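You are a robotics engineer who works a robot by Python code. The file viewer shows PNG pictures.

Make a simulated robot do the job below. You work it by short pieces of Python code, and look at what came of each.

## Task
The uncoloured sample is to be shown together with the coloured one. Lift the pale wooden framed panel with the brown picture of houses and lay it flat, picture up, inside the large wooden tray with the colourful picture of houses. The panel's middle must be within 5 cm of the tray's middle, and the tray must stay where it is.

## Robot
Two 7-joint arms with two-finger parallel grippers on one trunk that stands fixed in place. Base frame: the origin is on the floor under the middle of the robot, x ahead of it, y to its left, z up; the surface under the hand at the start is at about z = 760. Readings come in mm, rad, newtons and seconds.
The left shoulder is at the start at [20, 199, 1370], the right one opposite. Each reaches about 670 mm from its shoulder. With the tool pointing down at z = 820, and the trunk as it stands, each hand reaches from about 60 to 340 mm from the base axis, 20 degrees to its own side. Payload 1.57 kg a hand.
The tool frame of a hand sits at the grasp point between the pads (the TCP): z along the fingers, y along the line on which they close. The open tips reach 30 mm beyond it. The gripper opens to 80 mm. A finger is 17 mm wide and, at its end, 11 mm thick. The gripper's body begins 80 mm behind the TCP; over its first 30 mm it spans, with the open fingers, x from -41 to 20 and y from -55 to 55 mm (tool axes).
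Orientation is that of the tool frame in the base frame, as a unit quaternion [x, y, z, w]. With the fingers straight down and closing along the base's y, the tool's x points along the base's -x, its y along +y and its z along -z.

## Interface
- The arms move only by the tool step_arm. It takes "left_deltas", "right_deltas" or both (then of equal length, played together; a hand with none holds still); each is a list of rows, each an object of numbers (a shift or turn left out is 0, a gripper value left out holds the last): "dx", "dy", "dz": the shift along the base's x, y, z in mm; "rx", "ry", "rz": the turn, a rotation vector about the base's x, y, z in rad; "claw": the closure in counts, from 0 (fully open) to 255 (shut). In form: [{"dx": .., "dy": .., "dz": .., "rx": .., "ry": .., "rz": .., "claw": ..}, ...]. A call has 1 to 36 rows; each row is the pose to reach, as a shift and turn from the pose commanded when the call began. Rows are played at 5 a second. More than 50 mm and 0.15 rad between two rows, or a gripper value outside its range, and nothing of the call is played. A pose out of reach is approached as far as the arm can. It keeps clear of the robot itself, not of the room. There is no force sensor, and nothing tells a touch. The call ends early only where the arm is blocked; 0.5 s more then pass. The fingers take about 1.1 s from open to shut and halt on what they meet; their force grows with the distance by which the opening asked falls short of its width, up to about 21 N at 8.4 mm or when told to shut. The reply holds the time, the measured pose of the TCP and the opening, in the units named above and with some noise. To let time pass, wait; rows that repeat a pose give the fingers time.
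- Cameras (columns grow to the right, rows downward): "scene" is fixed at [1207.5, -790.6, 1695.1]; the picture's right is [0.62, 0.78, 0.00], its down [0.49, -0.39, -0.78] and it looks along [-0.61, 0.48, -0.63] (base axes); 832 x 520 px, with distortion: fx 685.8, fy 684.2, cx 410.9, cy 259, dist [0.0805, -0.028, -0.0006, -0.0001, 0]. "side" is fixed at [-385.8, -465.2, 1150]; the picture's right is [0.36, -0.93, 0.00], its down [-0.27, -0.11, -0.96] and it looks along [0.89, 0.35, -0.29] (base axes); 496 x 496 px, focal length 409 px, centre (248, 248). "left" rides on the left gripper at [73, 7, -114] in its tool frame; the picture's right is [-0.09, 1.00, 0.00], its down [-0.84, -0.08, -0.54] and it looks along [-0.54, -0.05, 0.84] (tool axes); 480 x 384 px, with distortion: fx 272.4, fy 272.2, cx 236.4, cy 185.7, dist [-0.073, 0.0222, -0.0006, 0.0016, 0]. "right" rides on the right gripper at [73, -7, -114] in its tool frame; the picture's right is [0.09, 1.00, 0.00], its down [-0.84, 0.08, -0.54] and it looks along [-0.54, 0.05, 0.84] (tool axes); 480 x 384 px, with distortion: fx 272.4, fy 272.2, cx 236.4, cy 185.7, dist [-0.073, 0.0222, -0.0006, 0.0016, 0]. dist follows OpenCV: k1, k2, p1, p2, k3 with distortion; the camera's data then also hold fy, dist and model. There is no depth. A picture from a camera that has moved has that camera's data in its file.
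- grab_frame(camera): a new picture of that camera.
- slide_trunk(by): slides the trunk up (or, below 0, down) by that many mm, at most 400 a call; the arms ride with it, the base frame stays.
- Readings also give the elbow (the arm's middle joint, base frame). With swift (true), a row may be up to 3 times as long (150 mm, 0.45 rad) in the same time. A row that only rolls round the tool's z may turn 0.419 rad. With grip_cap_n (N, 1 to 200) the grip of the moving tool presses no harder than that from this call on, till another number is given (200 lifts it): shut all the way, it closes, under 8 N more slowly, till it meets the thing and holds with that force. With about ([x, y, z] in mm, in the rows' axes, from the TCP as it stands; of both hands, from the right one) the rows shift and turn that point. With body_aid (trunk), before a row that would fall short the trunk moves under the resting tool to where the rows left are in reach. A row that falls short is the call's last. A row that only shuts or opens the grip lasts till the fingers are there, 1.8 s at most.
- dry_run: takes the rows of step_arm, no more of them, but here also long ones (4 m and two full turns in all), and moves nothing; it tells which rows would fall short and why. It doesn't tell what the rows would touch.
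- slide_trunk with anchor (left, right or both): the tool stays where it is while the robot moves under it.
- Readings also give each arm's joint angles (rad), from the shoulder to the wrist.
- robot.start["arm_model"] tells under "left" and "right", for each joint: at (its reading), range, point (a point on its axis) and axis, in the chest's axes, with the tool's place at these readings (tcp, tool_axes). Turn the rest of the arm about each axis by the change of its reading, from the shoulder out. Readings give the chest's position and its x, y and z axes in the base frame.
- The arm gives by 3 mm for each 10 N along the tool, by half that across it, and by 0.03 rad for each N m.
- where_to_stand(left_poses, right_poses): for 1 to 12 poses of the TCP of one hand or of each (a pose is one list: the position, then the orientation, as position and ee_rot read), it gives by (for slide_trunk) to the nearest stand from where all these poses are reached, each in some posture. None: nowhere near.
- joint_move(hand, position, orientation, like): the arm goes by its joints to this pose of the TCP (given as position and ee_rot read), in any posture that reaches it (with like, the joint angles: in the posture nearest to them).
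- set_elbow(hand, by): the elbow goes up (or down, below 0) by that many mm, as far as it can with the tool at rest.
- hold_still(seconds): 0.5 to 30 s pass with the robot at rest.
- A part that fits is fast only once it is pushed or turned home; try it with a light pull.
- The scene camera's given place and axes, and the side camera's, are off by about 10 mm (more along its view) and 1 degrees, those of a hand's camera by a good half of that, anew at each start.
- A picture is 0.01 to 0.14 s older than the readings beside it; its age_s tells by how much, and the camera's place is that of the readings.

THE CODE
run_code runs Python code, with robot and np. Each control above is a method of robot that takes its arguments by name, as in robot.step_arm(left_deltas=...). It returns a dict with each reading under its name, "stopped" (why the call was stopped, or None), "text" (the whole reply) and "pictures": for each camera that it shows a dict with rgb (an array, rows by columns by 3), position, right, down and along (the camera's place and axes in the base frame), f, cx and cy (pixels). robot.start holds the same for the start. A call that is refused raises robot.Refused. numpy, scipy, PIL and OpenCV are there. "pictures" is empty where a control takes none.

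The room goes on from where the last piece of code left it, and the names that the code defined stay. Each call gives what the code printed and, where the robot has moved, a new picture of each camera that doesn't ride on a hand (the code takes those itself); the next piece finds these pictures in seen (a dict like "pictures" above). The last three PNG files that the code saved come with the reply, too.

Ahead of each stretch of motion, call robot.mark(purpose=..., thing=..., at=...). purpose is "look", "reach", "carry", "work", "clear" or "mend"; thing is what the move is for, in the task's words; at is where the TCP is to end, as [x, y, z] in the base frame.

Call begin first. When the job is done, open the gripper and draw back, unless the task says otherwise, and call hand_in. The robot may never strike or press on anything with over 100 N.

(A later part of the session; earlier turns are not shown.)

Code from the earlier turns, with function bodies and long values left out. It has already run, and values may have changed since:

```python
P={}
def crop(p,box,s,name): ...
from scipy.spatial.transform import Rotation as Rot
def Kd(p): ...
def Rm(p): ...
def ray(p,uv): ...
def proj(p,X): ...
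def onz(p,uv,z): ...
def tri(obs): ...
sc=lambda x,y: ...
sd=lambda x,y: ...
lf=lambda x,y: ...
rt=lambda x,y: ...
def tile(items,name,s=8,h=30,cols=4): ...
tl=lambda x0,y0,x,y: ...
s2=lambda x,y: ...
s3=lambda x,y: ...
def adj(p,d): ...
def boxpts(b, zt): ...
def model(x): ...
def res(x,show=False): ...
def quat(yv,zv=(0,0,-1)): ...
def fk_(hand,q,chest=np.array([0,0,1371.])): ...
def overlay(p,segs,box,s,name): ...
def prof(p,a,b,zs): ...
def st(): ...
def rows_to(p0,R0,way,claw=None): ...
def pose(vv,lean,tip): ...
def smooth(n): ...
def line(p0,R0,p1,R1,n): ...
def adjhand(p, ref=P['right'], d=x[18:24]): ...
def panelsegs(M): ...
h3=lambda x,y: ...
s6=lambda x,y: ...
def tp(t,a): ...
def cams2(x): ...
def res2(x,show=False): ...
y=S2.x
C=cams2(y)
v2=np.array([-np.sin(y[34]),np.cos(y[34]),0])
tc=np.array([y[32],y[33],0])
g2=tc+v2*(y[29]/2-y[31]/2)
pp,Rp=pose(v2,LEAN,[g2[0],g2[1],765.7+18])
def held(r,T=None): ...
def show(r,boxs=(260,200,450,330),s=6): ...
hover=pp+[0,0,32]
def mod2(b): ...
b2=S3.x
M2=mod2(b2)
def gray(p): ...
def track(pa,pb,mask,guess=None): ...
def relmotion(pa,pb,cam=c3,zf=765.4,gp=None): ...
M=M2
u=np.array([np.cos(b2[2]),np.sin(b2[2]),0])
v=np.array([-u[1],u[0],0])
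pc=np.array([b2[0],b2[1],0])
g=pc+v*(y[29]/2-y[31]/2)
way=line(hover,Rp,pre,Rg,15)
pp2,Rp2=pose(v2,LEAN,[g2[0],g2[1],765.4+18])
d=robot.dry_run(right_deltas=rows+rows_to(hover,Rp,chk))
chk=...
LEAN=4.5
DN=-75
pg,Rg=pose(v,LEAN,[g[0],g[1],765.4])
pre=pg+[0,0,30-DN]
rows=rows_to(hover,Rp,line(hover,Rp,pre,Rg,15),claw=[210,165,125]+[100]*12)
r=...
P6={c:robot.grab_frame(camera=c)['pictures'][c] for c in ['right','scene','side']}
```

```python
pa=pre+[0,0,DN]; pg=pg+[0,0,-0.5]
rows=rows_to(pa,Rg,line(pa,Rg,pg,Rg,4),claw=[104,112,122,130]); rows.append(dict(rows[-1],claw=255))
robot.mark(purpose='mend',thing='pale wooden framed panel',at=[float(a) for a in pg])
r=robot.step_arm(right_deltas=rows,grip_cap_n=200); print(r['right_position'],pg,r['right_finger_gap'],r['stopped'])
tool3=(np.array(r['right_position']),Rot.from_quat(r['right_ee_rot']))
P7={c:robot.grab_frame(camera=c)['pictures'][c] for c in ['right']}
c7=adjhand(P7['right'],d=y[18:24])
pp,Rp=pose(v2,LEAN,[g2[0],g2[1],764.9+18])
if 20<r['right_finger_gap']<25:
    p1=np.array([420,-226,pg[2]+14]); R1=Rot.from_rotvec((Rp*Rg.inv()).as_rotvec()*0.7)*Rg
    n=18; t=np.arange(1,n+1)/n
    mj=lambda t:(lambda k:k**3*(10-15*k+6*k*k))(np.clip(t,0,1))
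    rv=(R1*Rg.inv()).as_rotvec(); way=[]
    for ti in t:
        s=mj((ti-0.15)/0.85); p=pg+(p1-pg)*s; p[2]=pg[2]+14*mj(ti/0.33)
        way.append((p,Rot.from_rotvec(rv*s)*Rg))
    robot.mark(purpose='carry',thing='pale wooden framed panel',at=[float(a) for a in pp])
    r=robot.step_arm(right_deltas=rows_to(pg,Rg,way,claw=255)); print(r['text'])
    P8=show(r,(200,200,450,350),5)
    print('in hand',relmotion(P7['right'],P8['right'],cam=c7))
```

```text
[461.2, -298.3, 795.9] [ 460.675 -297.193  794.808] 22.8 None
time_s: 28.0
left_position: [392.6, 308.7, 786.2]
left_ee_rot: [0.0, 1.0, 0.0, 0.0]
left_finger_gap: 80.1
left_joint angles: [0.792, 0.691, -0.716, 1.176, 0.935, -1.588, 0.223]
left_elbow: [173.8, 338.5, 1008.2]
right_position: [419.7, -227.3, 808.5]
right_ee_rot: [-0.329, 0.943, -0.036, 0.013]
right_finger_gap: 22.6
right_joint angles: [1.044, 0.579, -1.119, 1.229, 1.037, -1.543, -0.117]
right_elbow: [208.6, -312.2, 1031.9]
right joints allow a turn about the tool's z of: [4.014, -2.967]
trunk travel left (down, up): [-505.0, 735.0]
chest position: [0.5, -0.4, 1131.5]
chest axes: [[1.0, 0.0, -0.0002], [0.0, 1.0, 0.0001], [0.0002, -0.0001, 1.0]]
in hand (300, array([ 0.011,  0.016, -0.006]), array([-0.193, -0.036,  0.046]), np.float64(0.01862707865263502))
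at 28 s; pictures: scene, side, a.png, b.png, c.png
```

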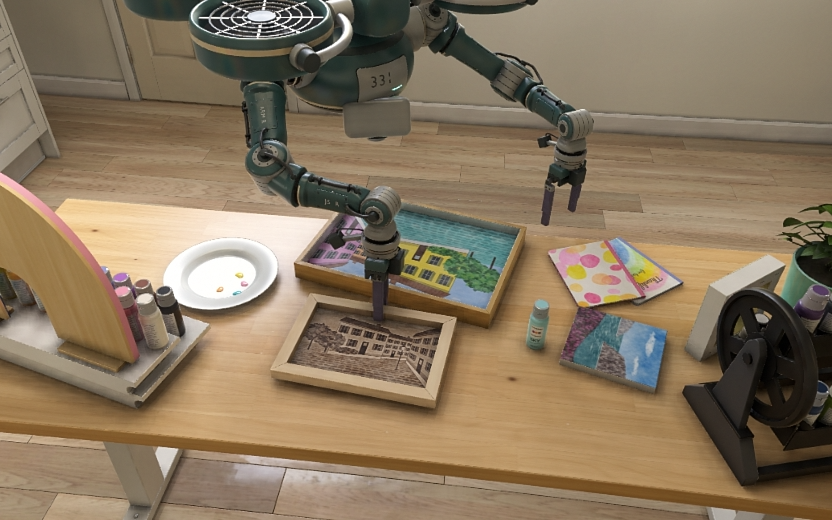

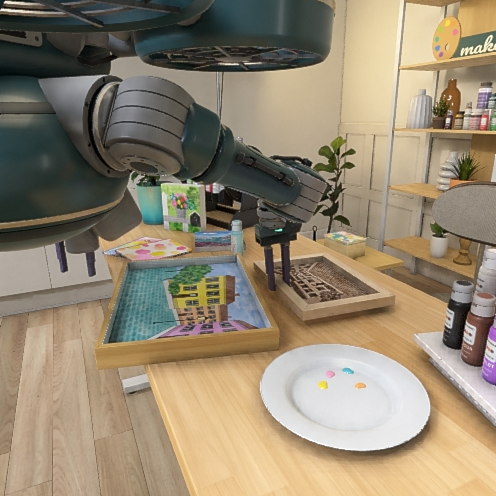

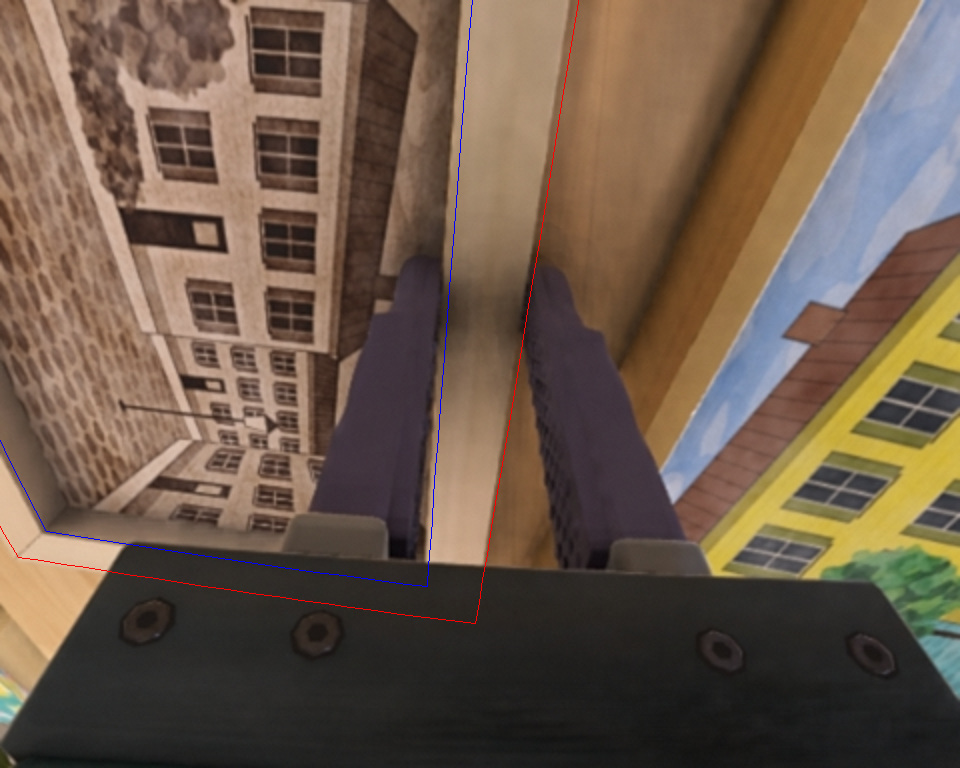

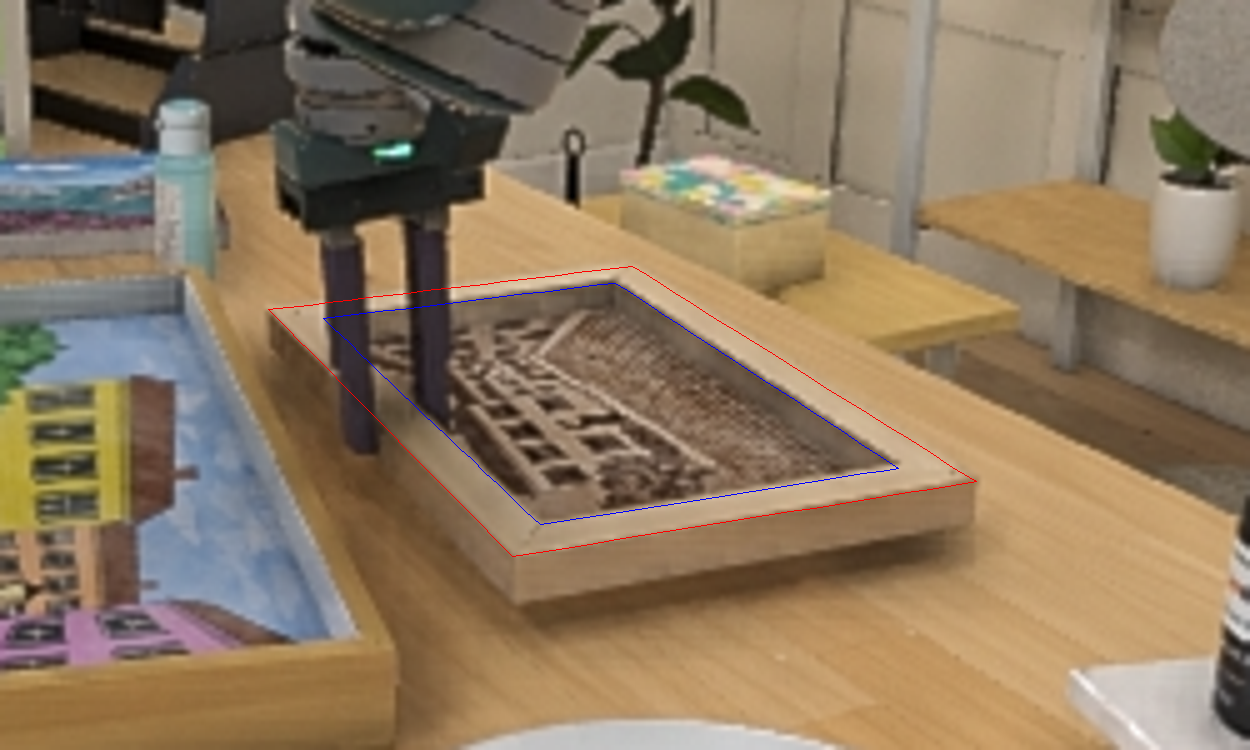

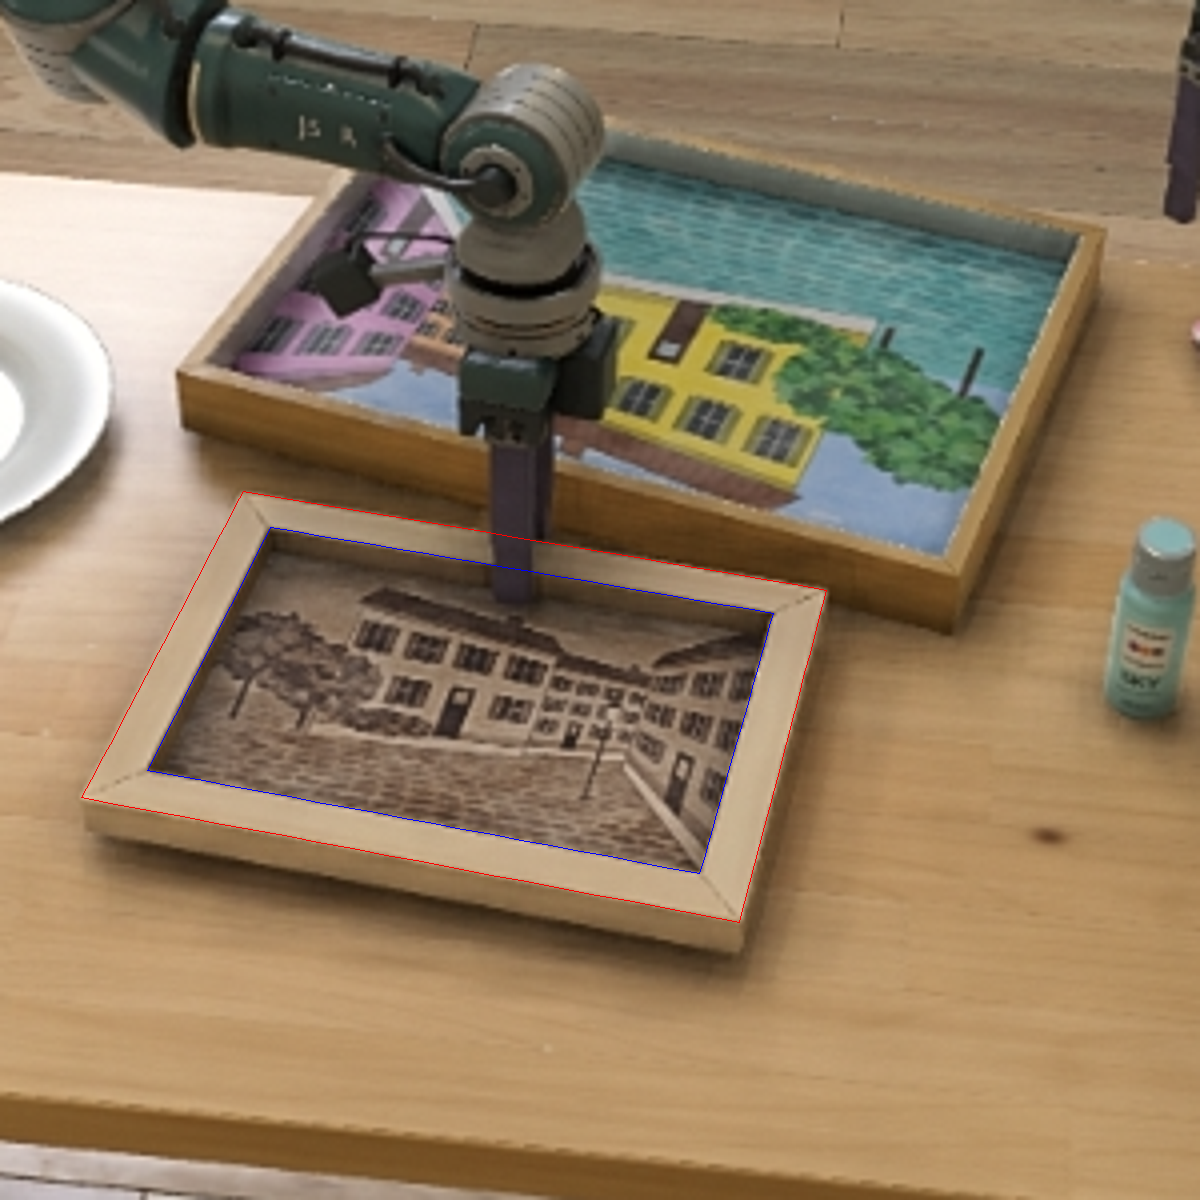

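```python
UP=45
ps=p1+[0,0,UP]; hov=pp+[0,0,8]
n=28; rv=(Rp*R1.inv()).as_rotvec(); way=[]
for ti in np.arange(1,n+1)/n:
    s=mj(ti/0.86); p=ps+(hov-ps)*s; p[2]=ps[2]+(hov[2]-ps[2])*mj((ti-0.66)/0.34)
    way.append((p,Rot.from_rotvec(rv*s)*R1))
rows=rows_to(ps,R1,way,claw=255)
# clearance of the panel's underside over the tray's rim along the way
u2=np.array([v2[1],-v2[0],0]); MT=model(y)
for p,R in way[14:]:
    B_=np.array([p+(R*Rg.inv()).apply(M[k+'b']-pg) for k in 'ABCD'])
    print(round(B_[:,2].min()-799,1),round(y[36]/2-y[38]-np.abs((B_-tc)@v2).max(),1),end=' | ')
d=robot.dry_run(right_deltas=rows+rows_to(ps,R1,[(pp,Rp),(pp+[0,0,40],Rp)])); print(d['text'])
if 'every row is in reach' in d['text']:
    r=robot.slide_trunk(by=UP); print(r['right_position'],r['right_finger_gap'],r['stopped'])
    Q=robot.grab_frame(camera='right')['pictures']['right']; rel=relmotion(P7['right'],Q,cam=c7); print(rel)
    if abs(r['right_finger_gap']-22.6)<1 and not r['stopped'] and np.abs(rel[2]).max()<1:
        r=robot.step_arm(right_deltas=rows); print(r['text'])
    P9=show(r,(80,220,300,390),5)
    print('in hand',relmotion(P7['right'],P9['right'],cam=c7))
```

```text
20.8 -51.6 | 20.8 -31.2 | 20.8 -13.1 | 20.8 2.3 | 20.7 14.6 | 19.7 23.8 | 16.8 30.1 | 12.0 33.7 | 5.8 35.2 | -0.6 35.5 | -6.2 35.5 | -10.1 35.5 | -11.9 35.5 | -12.2 35.5 | every row is in reach
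[419.0, -225.9, 853.1] 22.6 None
(300, array([ 0.011,  0.015, -0.004]), array([-0.2  , -0.037,  0.046]), np.float64(0.01802386083231511))
time_s: 34.9
left_position: [392.6, 309.2, 830.4]
left_ee_rot: [0.0, 1.0, 0.0, 0.0]
left_finger_gap: 80.1
left_joint angles: [0.791, 0.689, -0.712, 1.176, 0.932, -1.59, 0.223]
left_elbow: [174.4, 338.6, 1050.7]
right_position: [262.2, 20.8, 819.9]
right_ee_rot: [-0.265, 0.963, -0.039, 0.011]
right_finger_gap: 22.6
right_joint angles: [0.922, 0.04, -1.466, 1.574, 0.873, -1.698, 0.937]
right_elbow: [216.1, -181.9, 1034.6]
right joints allow a turn about the tool's z of: [2.618, -4.189]
trunk travel left (down, up): [-550.0, 690.0]
chest position: [-0.4, 0.3, 1175.6]
chest axes: [[1.0, 0.0, -0.0002], [0.0, 1.0, 0.0], [0.0002, 0.0, 1.0]]
in hand (300, array([ 0.012,  0.016, -0.027]), array([-0.256, -0.02 ,  0.065]), np.float64(0.0412301102449959))
at 35 s; pictures: scene, side, a.png, b.png, c.png
```

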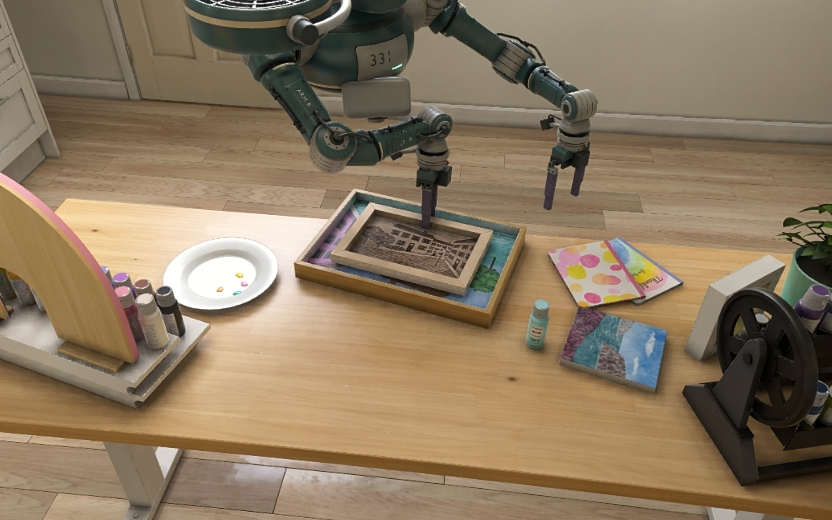

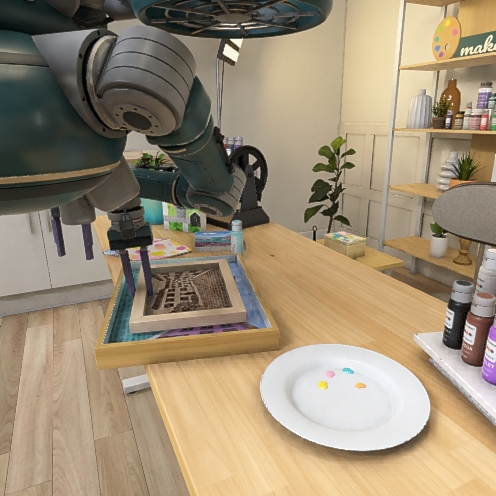

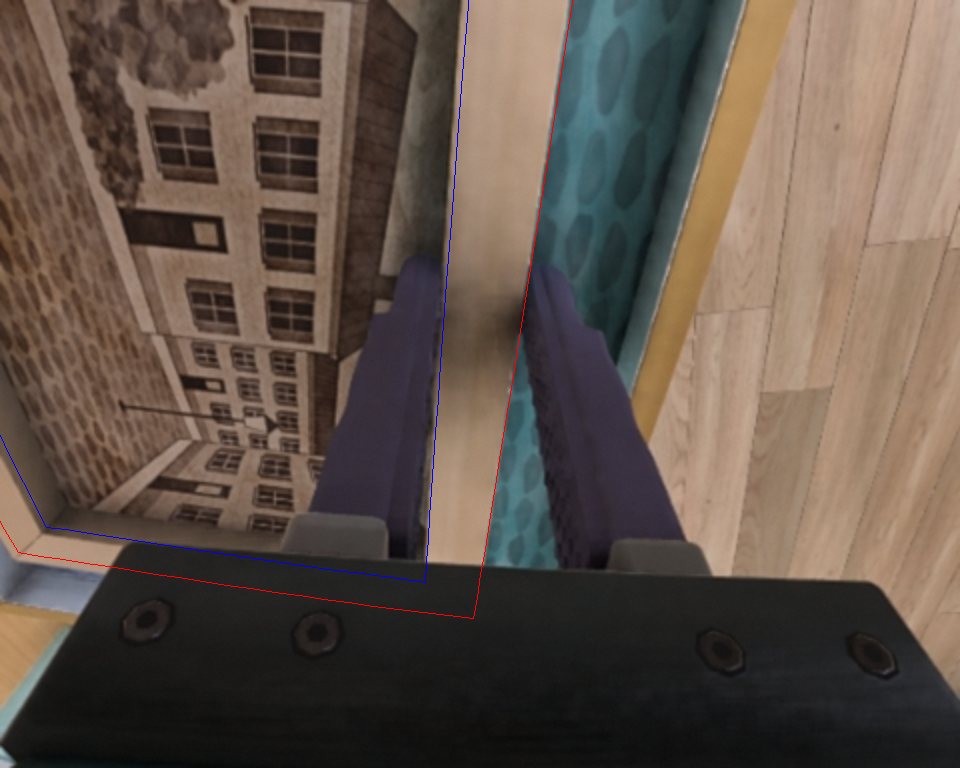

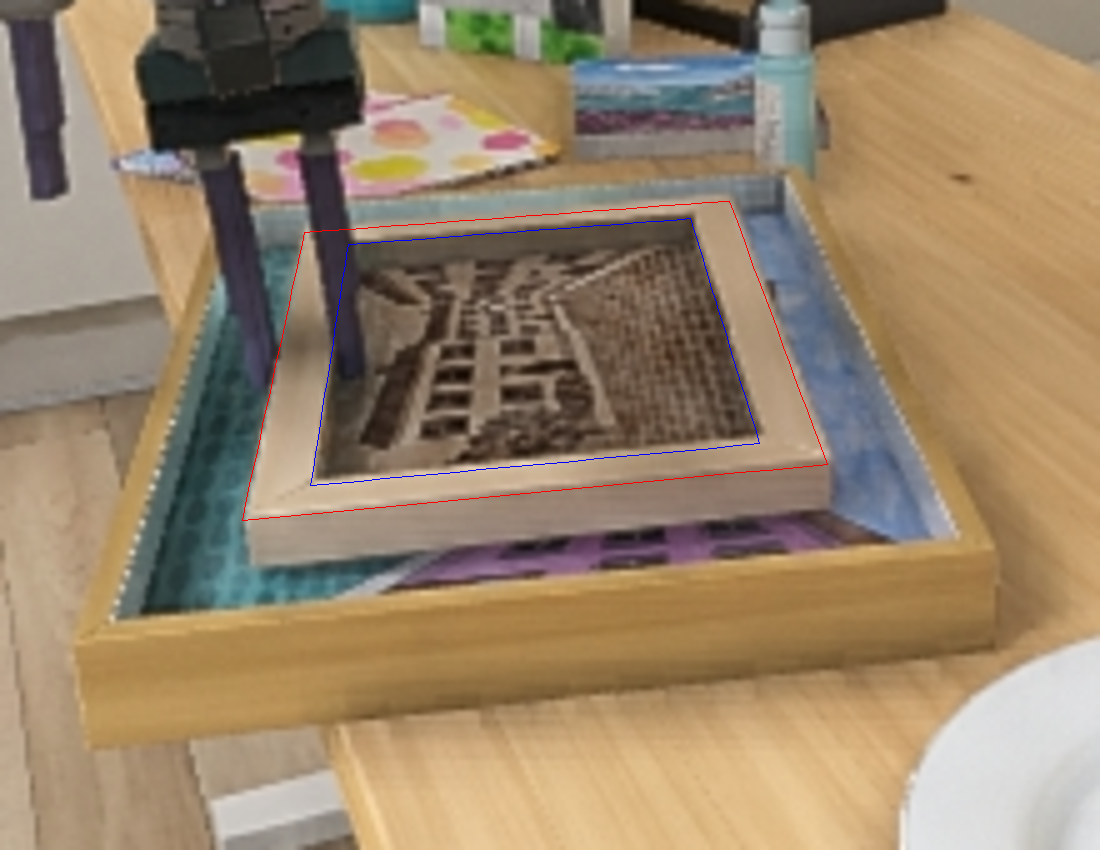

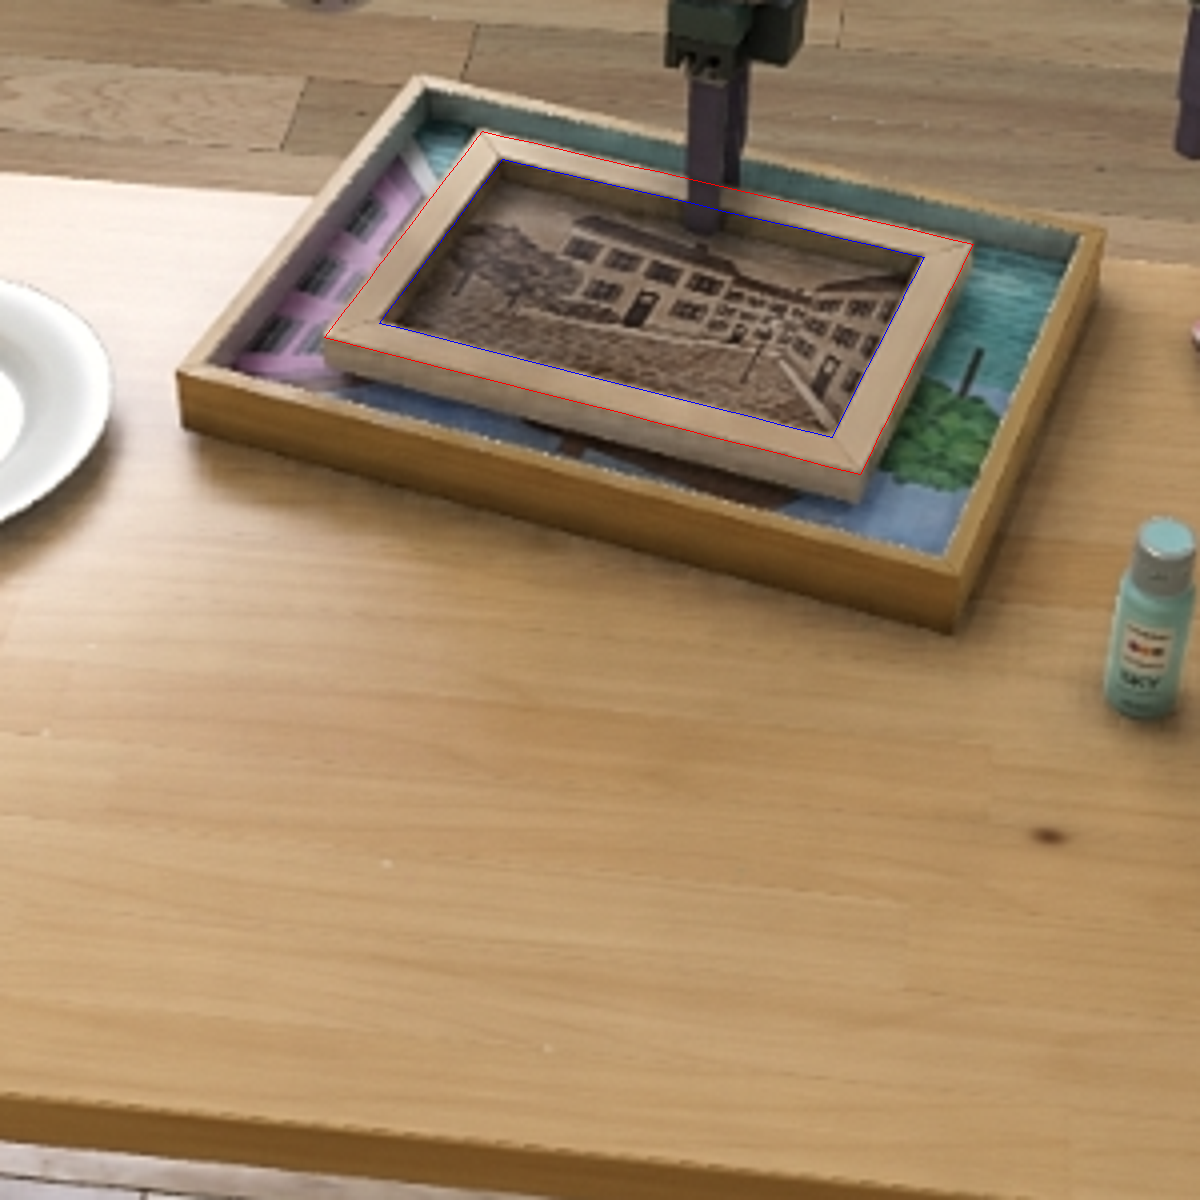

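```python
pf=hov+[0,0,-7.5]
rows=rows_to(hov,Rp,line(hov,Rp,pf,Rp,4),claw=255)
r=robot.step_arm(right_deltas=rows); print(r['right_position'],r['right_finger_gap'],r['stopped'])
end=np.array([285,-130,935.]); n=12; way=[]; cl=[]
for ti in np.arange(1,n+1)/n:
    p=pf+(end-pf)*mj((ti-0.15)/0.85); p[2]=pf[2]+(end[2]-pf[2])*mj(ti/0.85); way.append((p,Rp))
    cl.append(125*(1-np.clip((p[2]-pf[2]-30)/50,0,1)))
rows=rows_to(pf,Rp,[(pf,Rp)]+way,claw=[125]+cl)
d=robot.dry_run(right_deltas=rows); print(d['text'])
if 'every row is in reach' in d['text']:
    robot.mark(purpose='clear',thing='pale wooden framed panel',at=[float(a) for a in end])
    r=robot.step_arm(right_deltas=rows); print(r['text'])
PF={c:robot.grab_frame(camera=c)['pictures'][c] for c in ['right','scene','side']}
crop(PF['scene'],(250,170,550,370),4,'a.png'); crop(PF['side'],(80,220,300,390),5,'b.png'); crop(PF['right'],(0,0,480,384),2,'c.png')
```

```text
[263.0, 21.7, 813.7] 22.6 None
every row is in reach
time_s: 39.5
left_position: [392.8, 309.1, 830.5]
left_ee_rot: [0.0, 1.0, 0.0, 0.0]
left_finger_gap: 80.1
left_joint angles: [0.789, 0.688, -0.712, 1.173, 0.93, -1.585, 0.222]
left_elbow: [177.0, 336.1, 1054.3]
right_position: [285.4, -131.2, 936.1]
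right_ee_rot: [-0.266, 0.963, -0.037, 0.012]
right_finger_gap: 80.1
right_joint angles: [1.295, 0.686, -1.4, 2.121, 1.333, -1.735, 0.862]
right_elbow: [215.7, -327.1, 1127.8]
right joints allow a turn about the tool's z of: [2.094, -3.84]
trunk travel left (down, up): [-550.0, 690.0]
chest position: [-0.6, -0.2, 1177.6]
chest axes: [[1.0, 0.0, 0.0], [0.0, 1.0, 0.0], [0.0, 0.0, 1.0]]
at 40 s; pictures: scene, side, a.png, b.png, c.png
```

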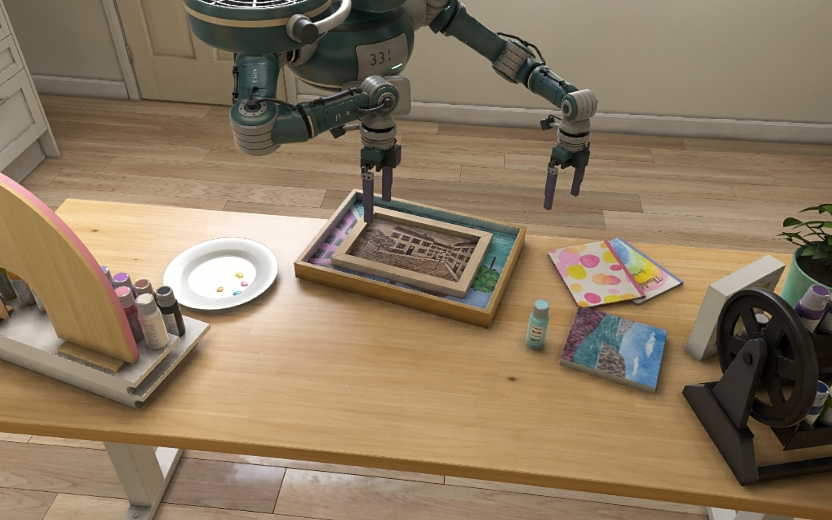

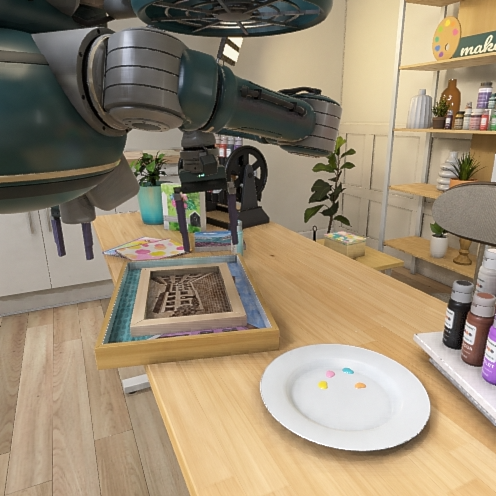

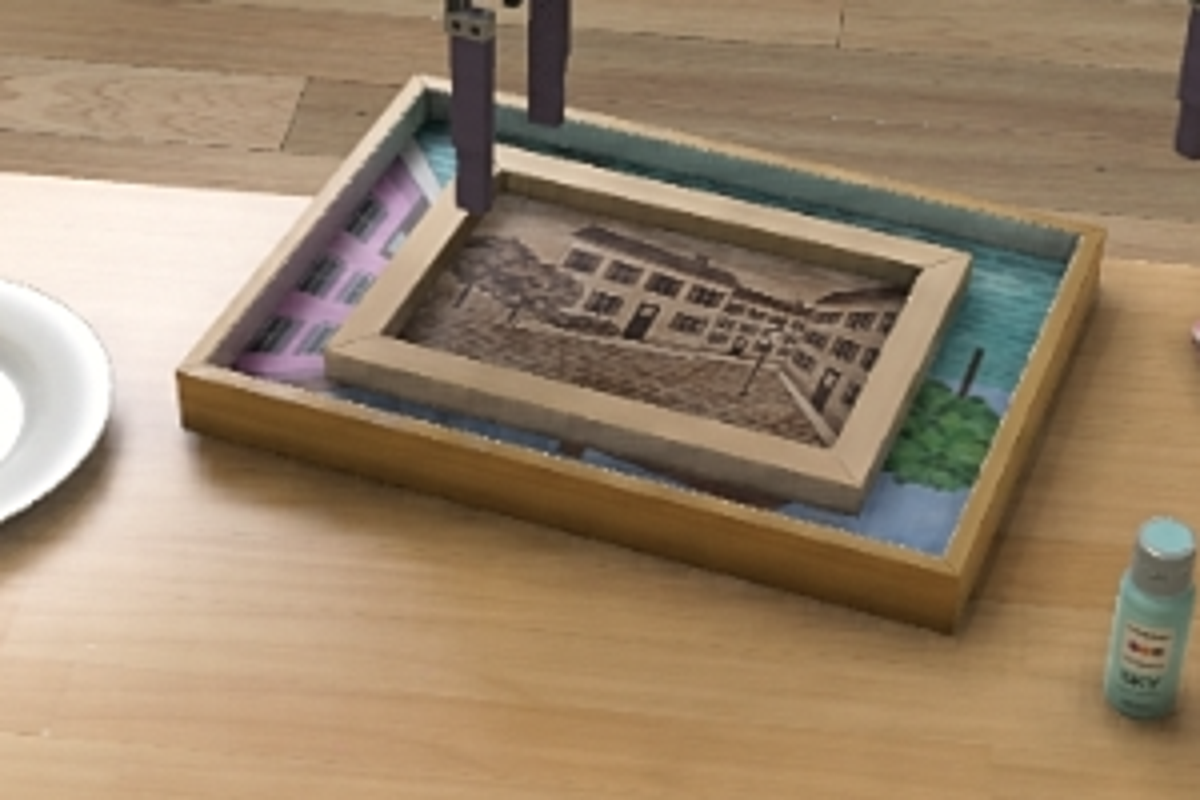

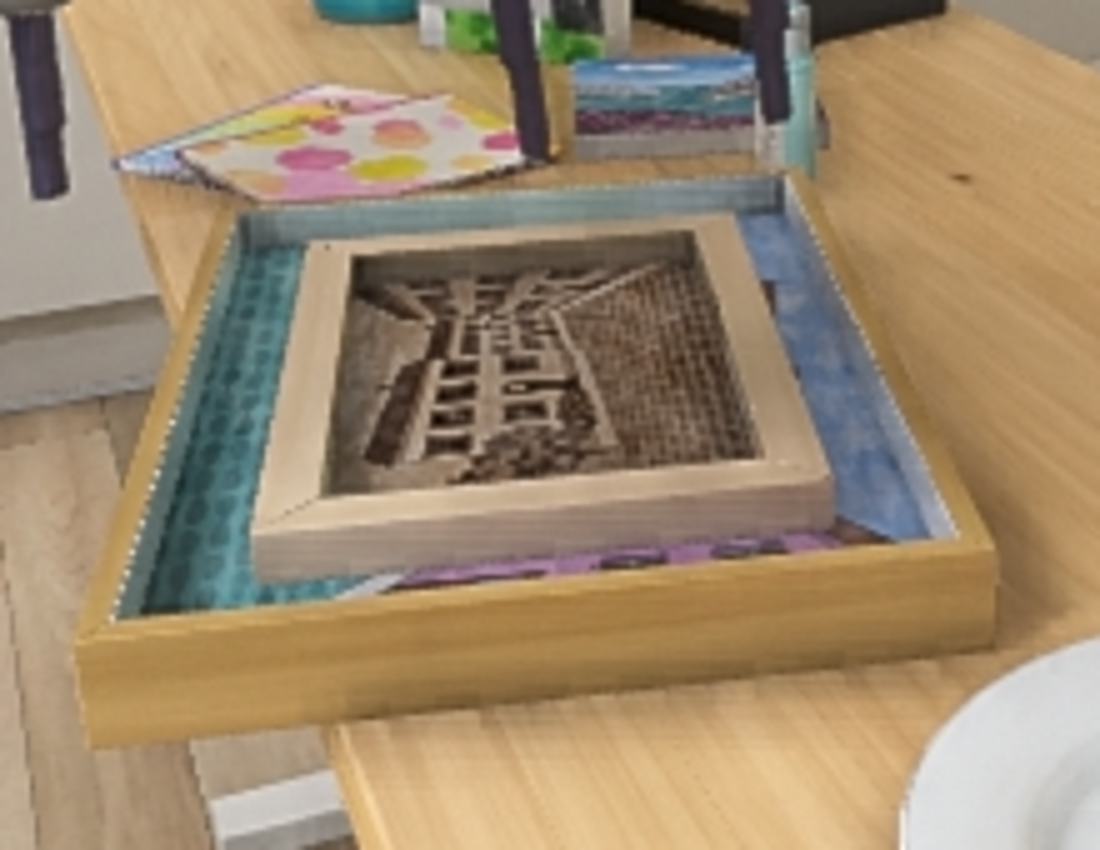

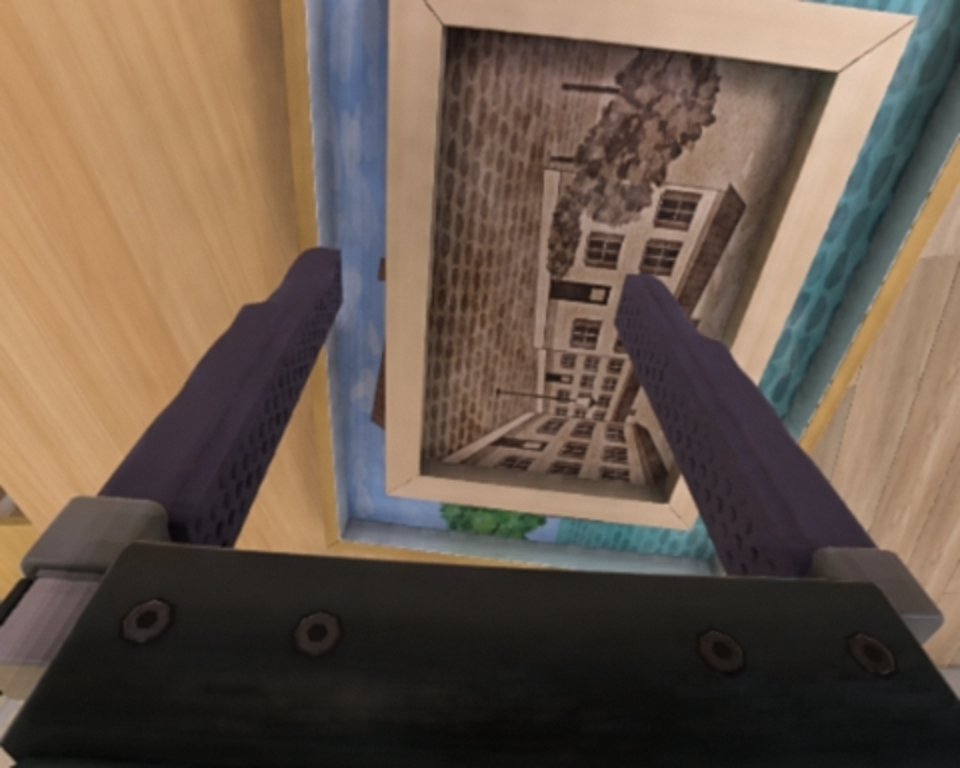

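```python
s5=lambda a,b:(80+a/5-.5,220+b/5-.5); h2=lambda a,b:(a/2-.5,b/2-.5)
cr=adjhand(PF['right'],d=y[18:24])
fin={'A':[(C['side'],s5(249,535)),(cr,h2(916,16))],'B':[(C['scene'],sc(971,254)),(C['side'],s5(308,241))],
'C':[(C['scene'],sc(861,487)),(C['side'],s5(734,213)),(cr,h2(387,495))],'D':[(C['scene'],sc(325,349)),(C['side'],s5(832,477))]}
X={k:tri(o)[0] for k,o in fin.items()}; print({k:a.round(1) for k,a in X.items()})
cen=np.mean(list(X.values()),0); print('panel middle',cen,'tray middle',tc,'offset',np.linalg.norm((cen-tc)[:2]))
for nm,(a,b,c_,d_) in dict(tray=(290,255,345,300),tray2=(470,215,530,330),plate=(165,240,280,310),bottle=(520,295,555,352),cards=(548,238,685,392)).items():
    m=np.zeros((520,832),np.uint8); m[b:d_,a:c_]=255
    f,h=track(P['scene'],PF['scene'],m); print(nm,np.median(h-f,axis=0))
```

```text
{'A': array([134.3, -46.5, 798.1]), 'B': array([383.2, 101.6, 799.4]), 'C': array([488.6, -72.7, 799. ]), 'D': array([ 239. , -220.9,  799.1])}
panel middle [311.278 -59.631 798.917] tray middle [310.101 -58.264   0.   ] offset 1.804358050368764
tray [ 0.04  -0.022]
tray2 [0.048 0.003]
plate [0.045 0.013]
bottle [0.18 0.07]
cards [-0.005 -0.001]
at 40 s; pictures: none, as the robot has not moved
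```

Request:
hand_in()

```text
Handed in.
```

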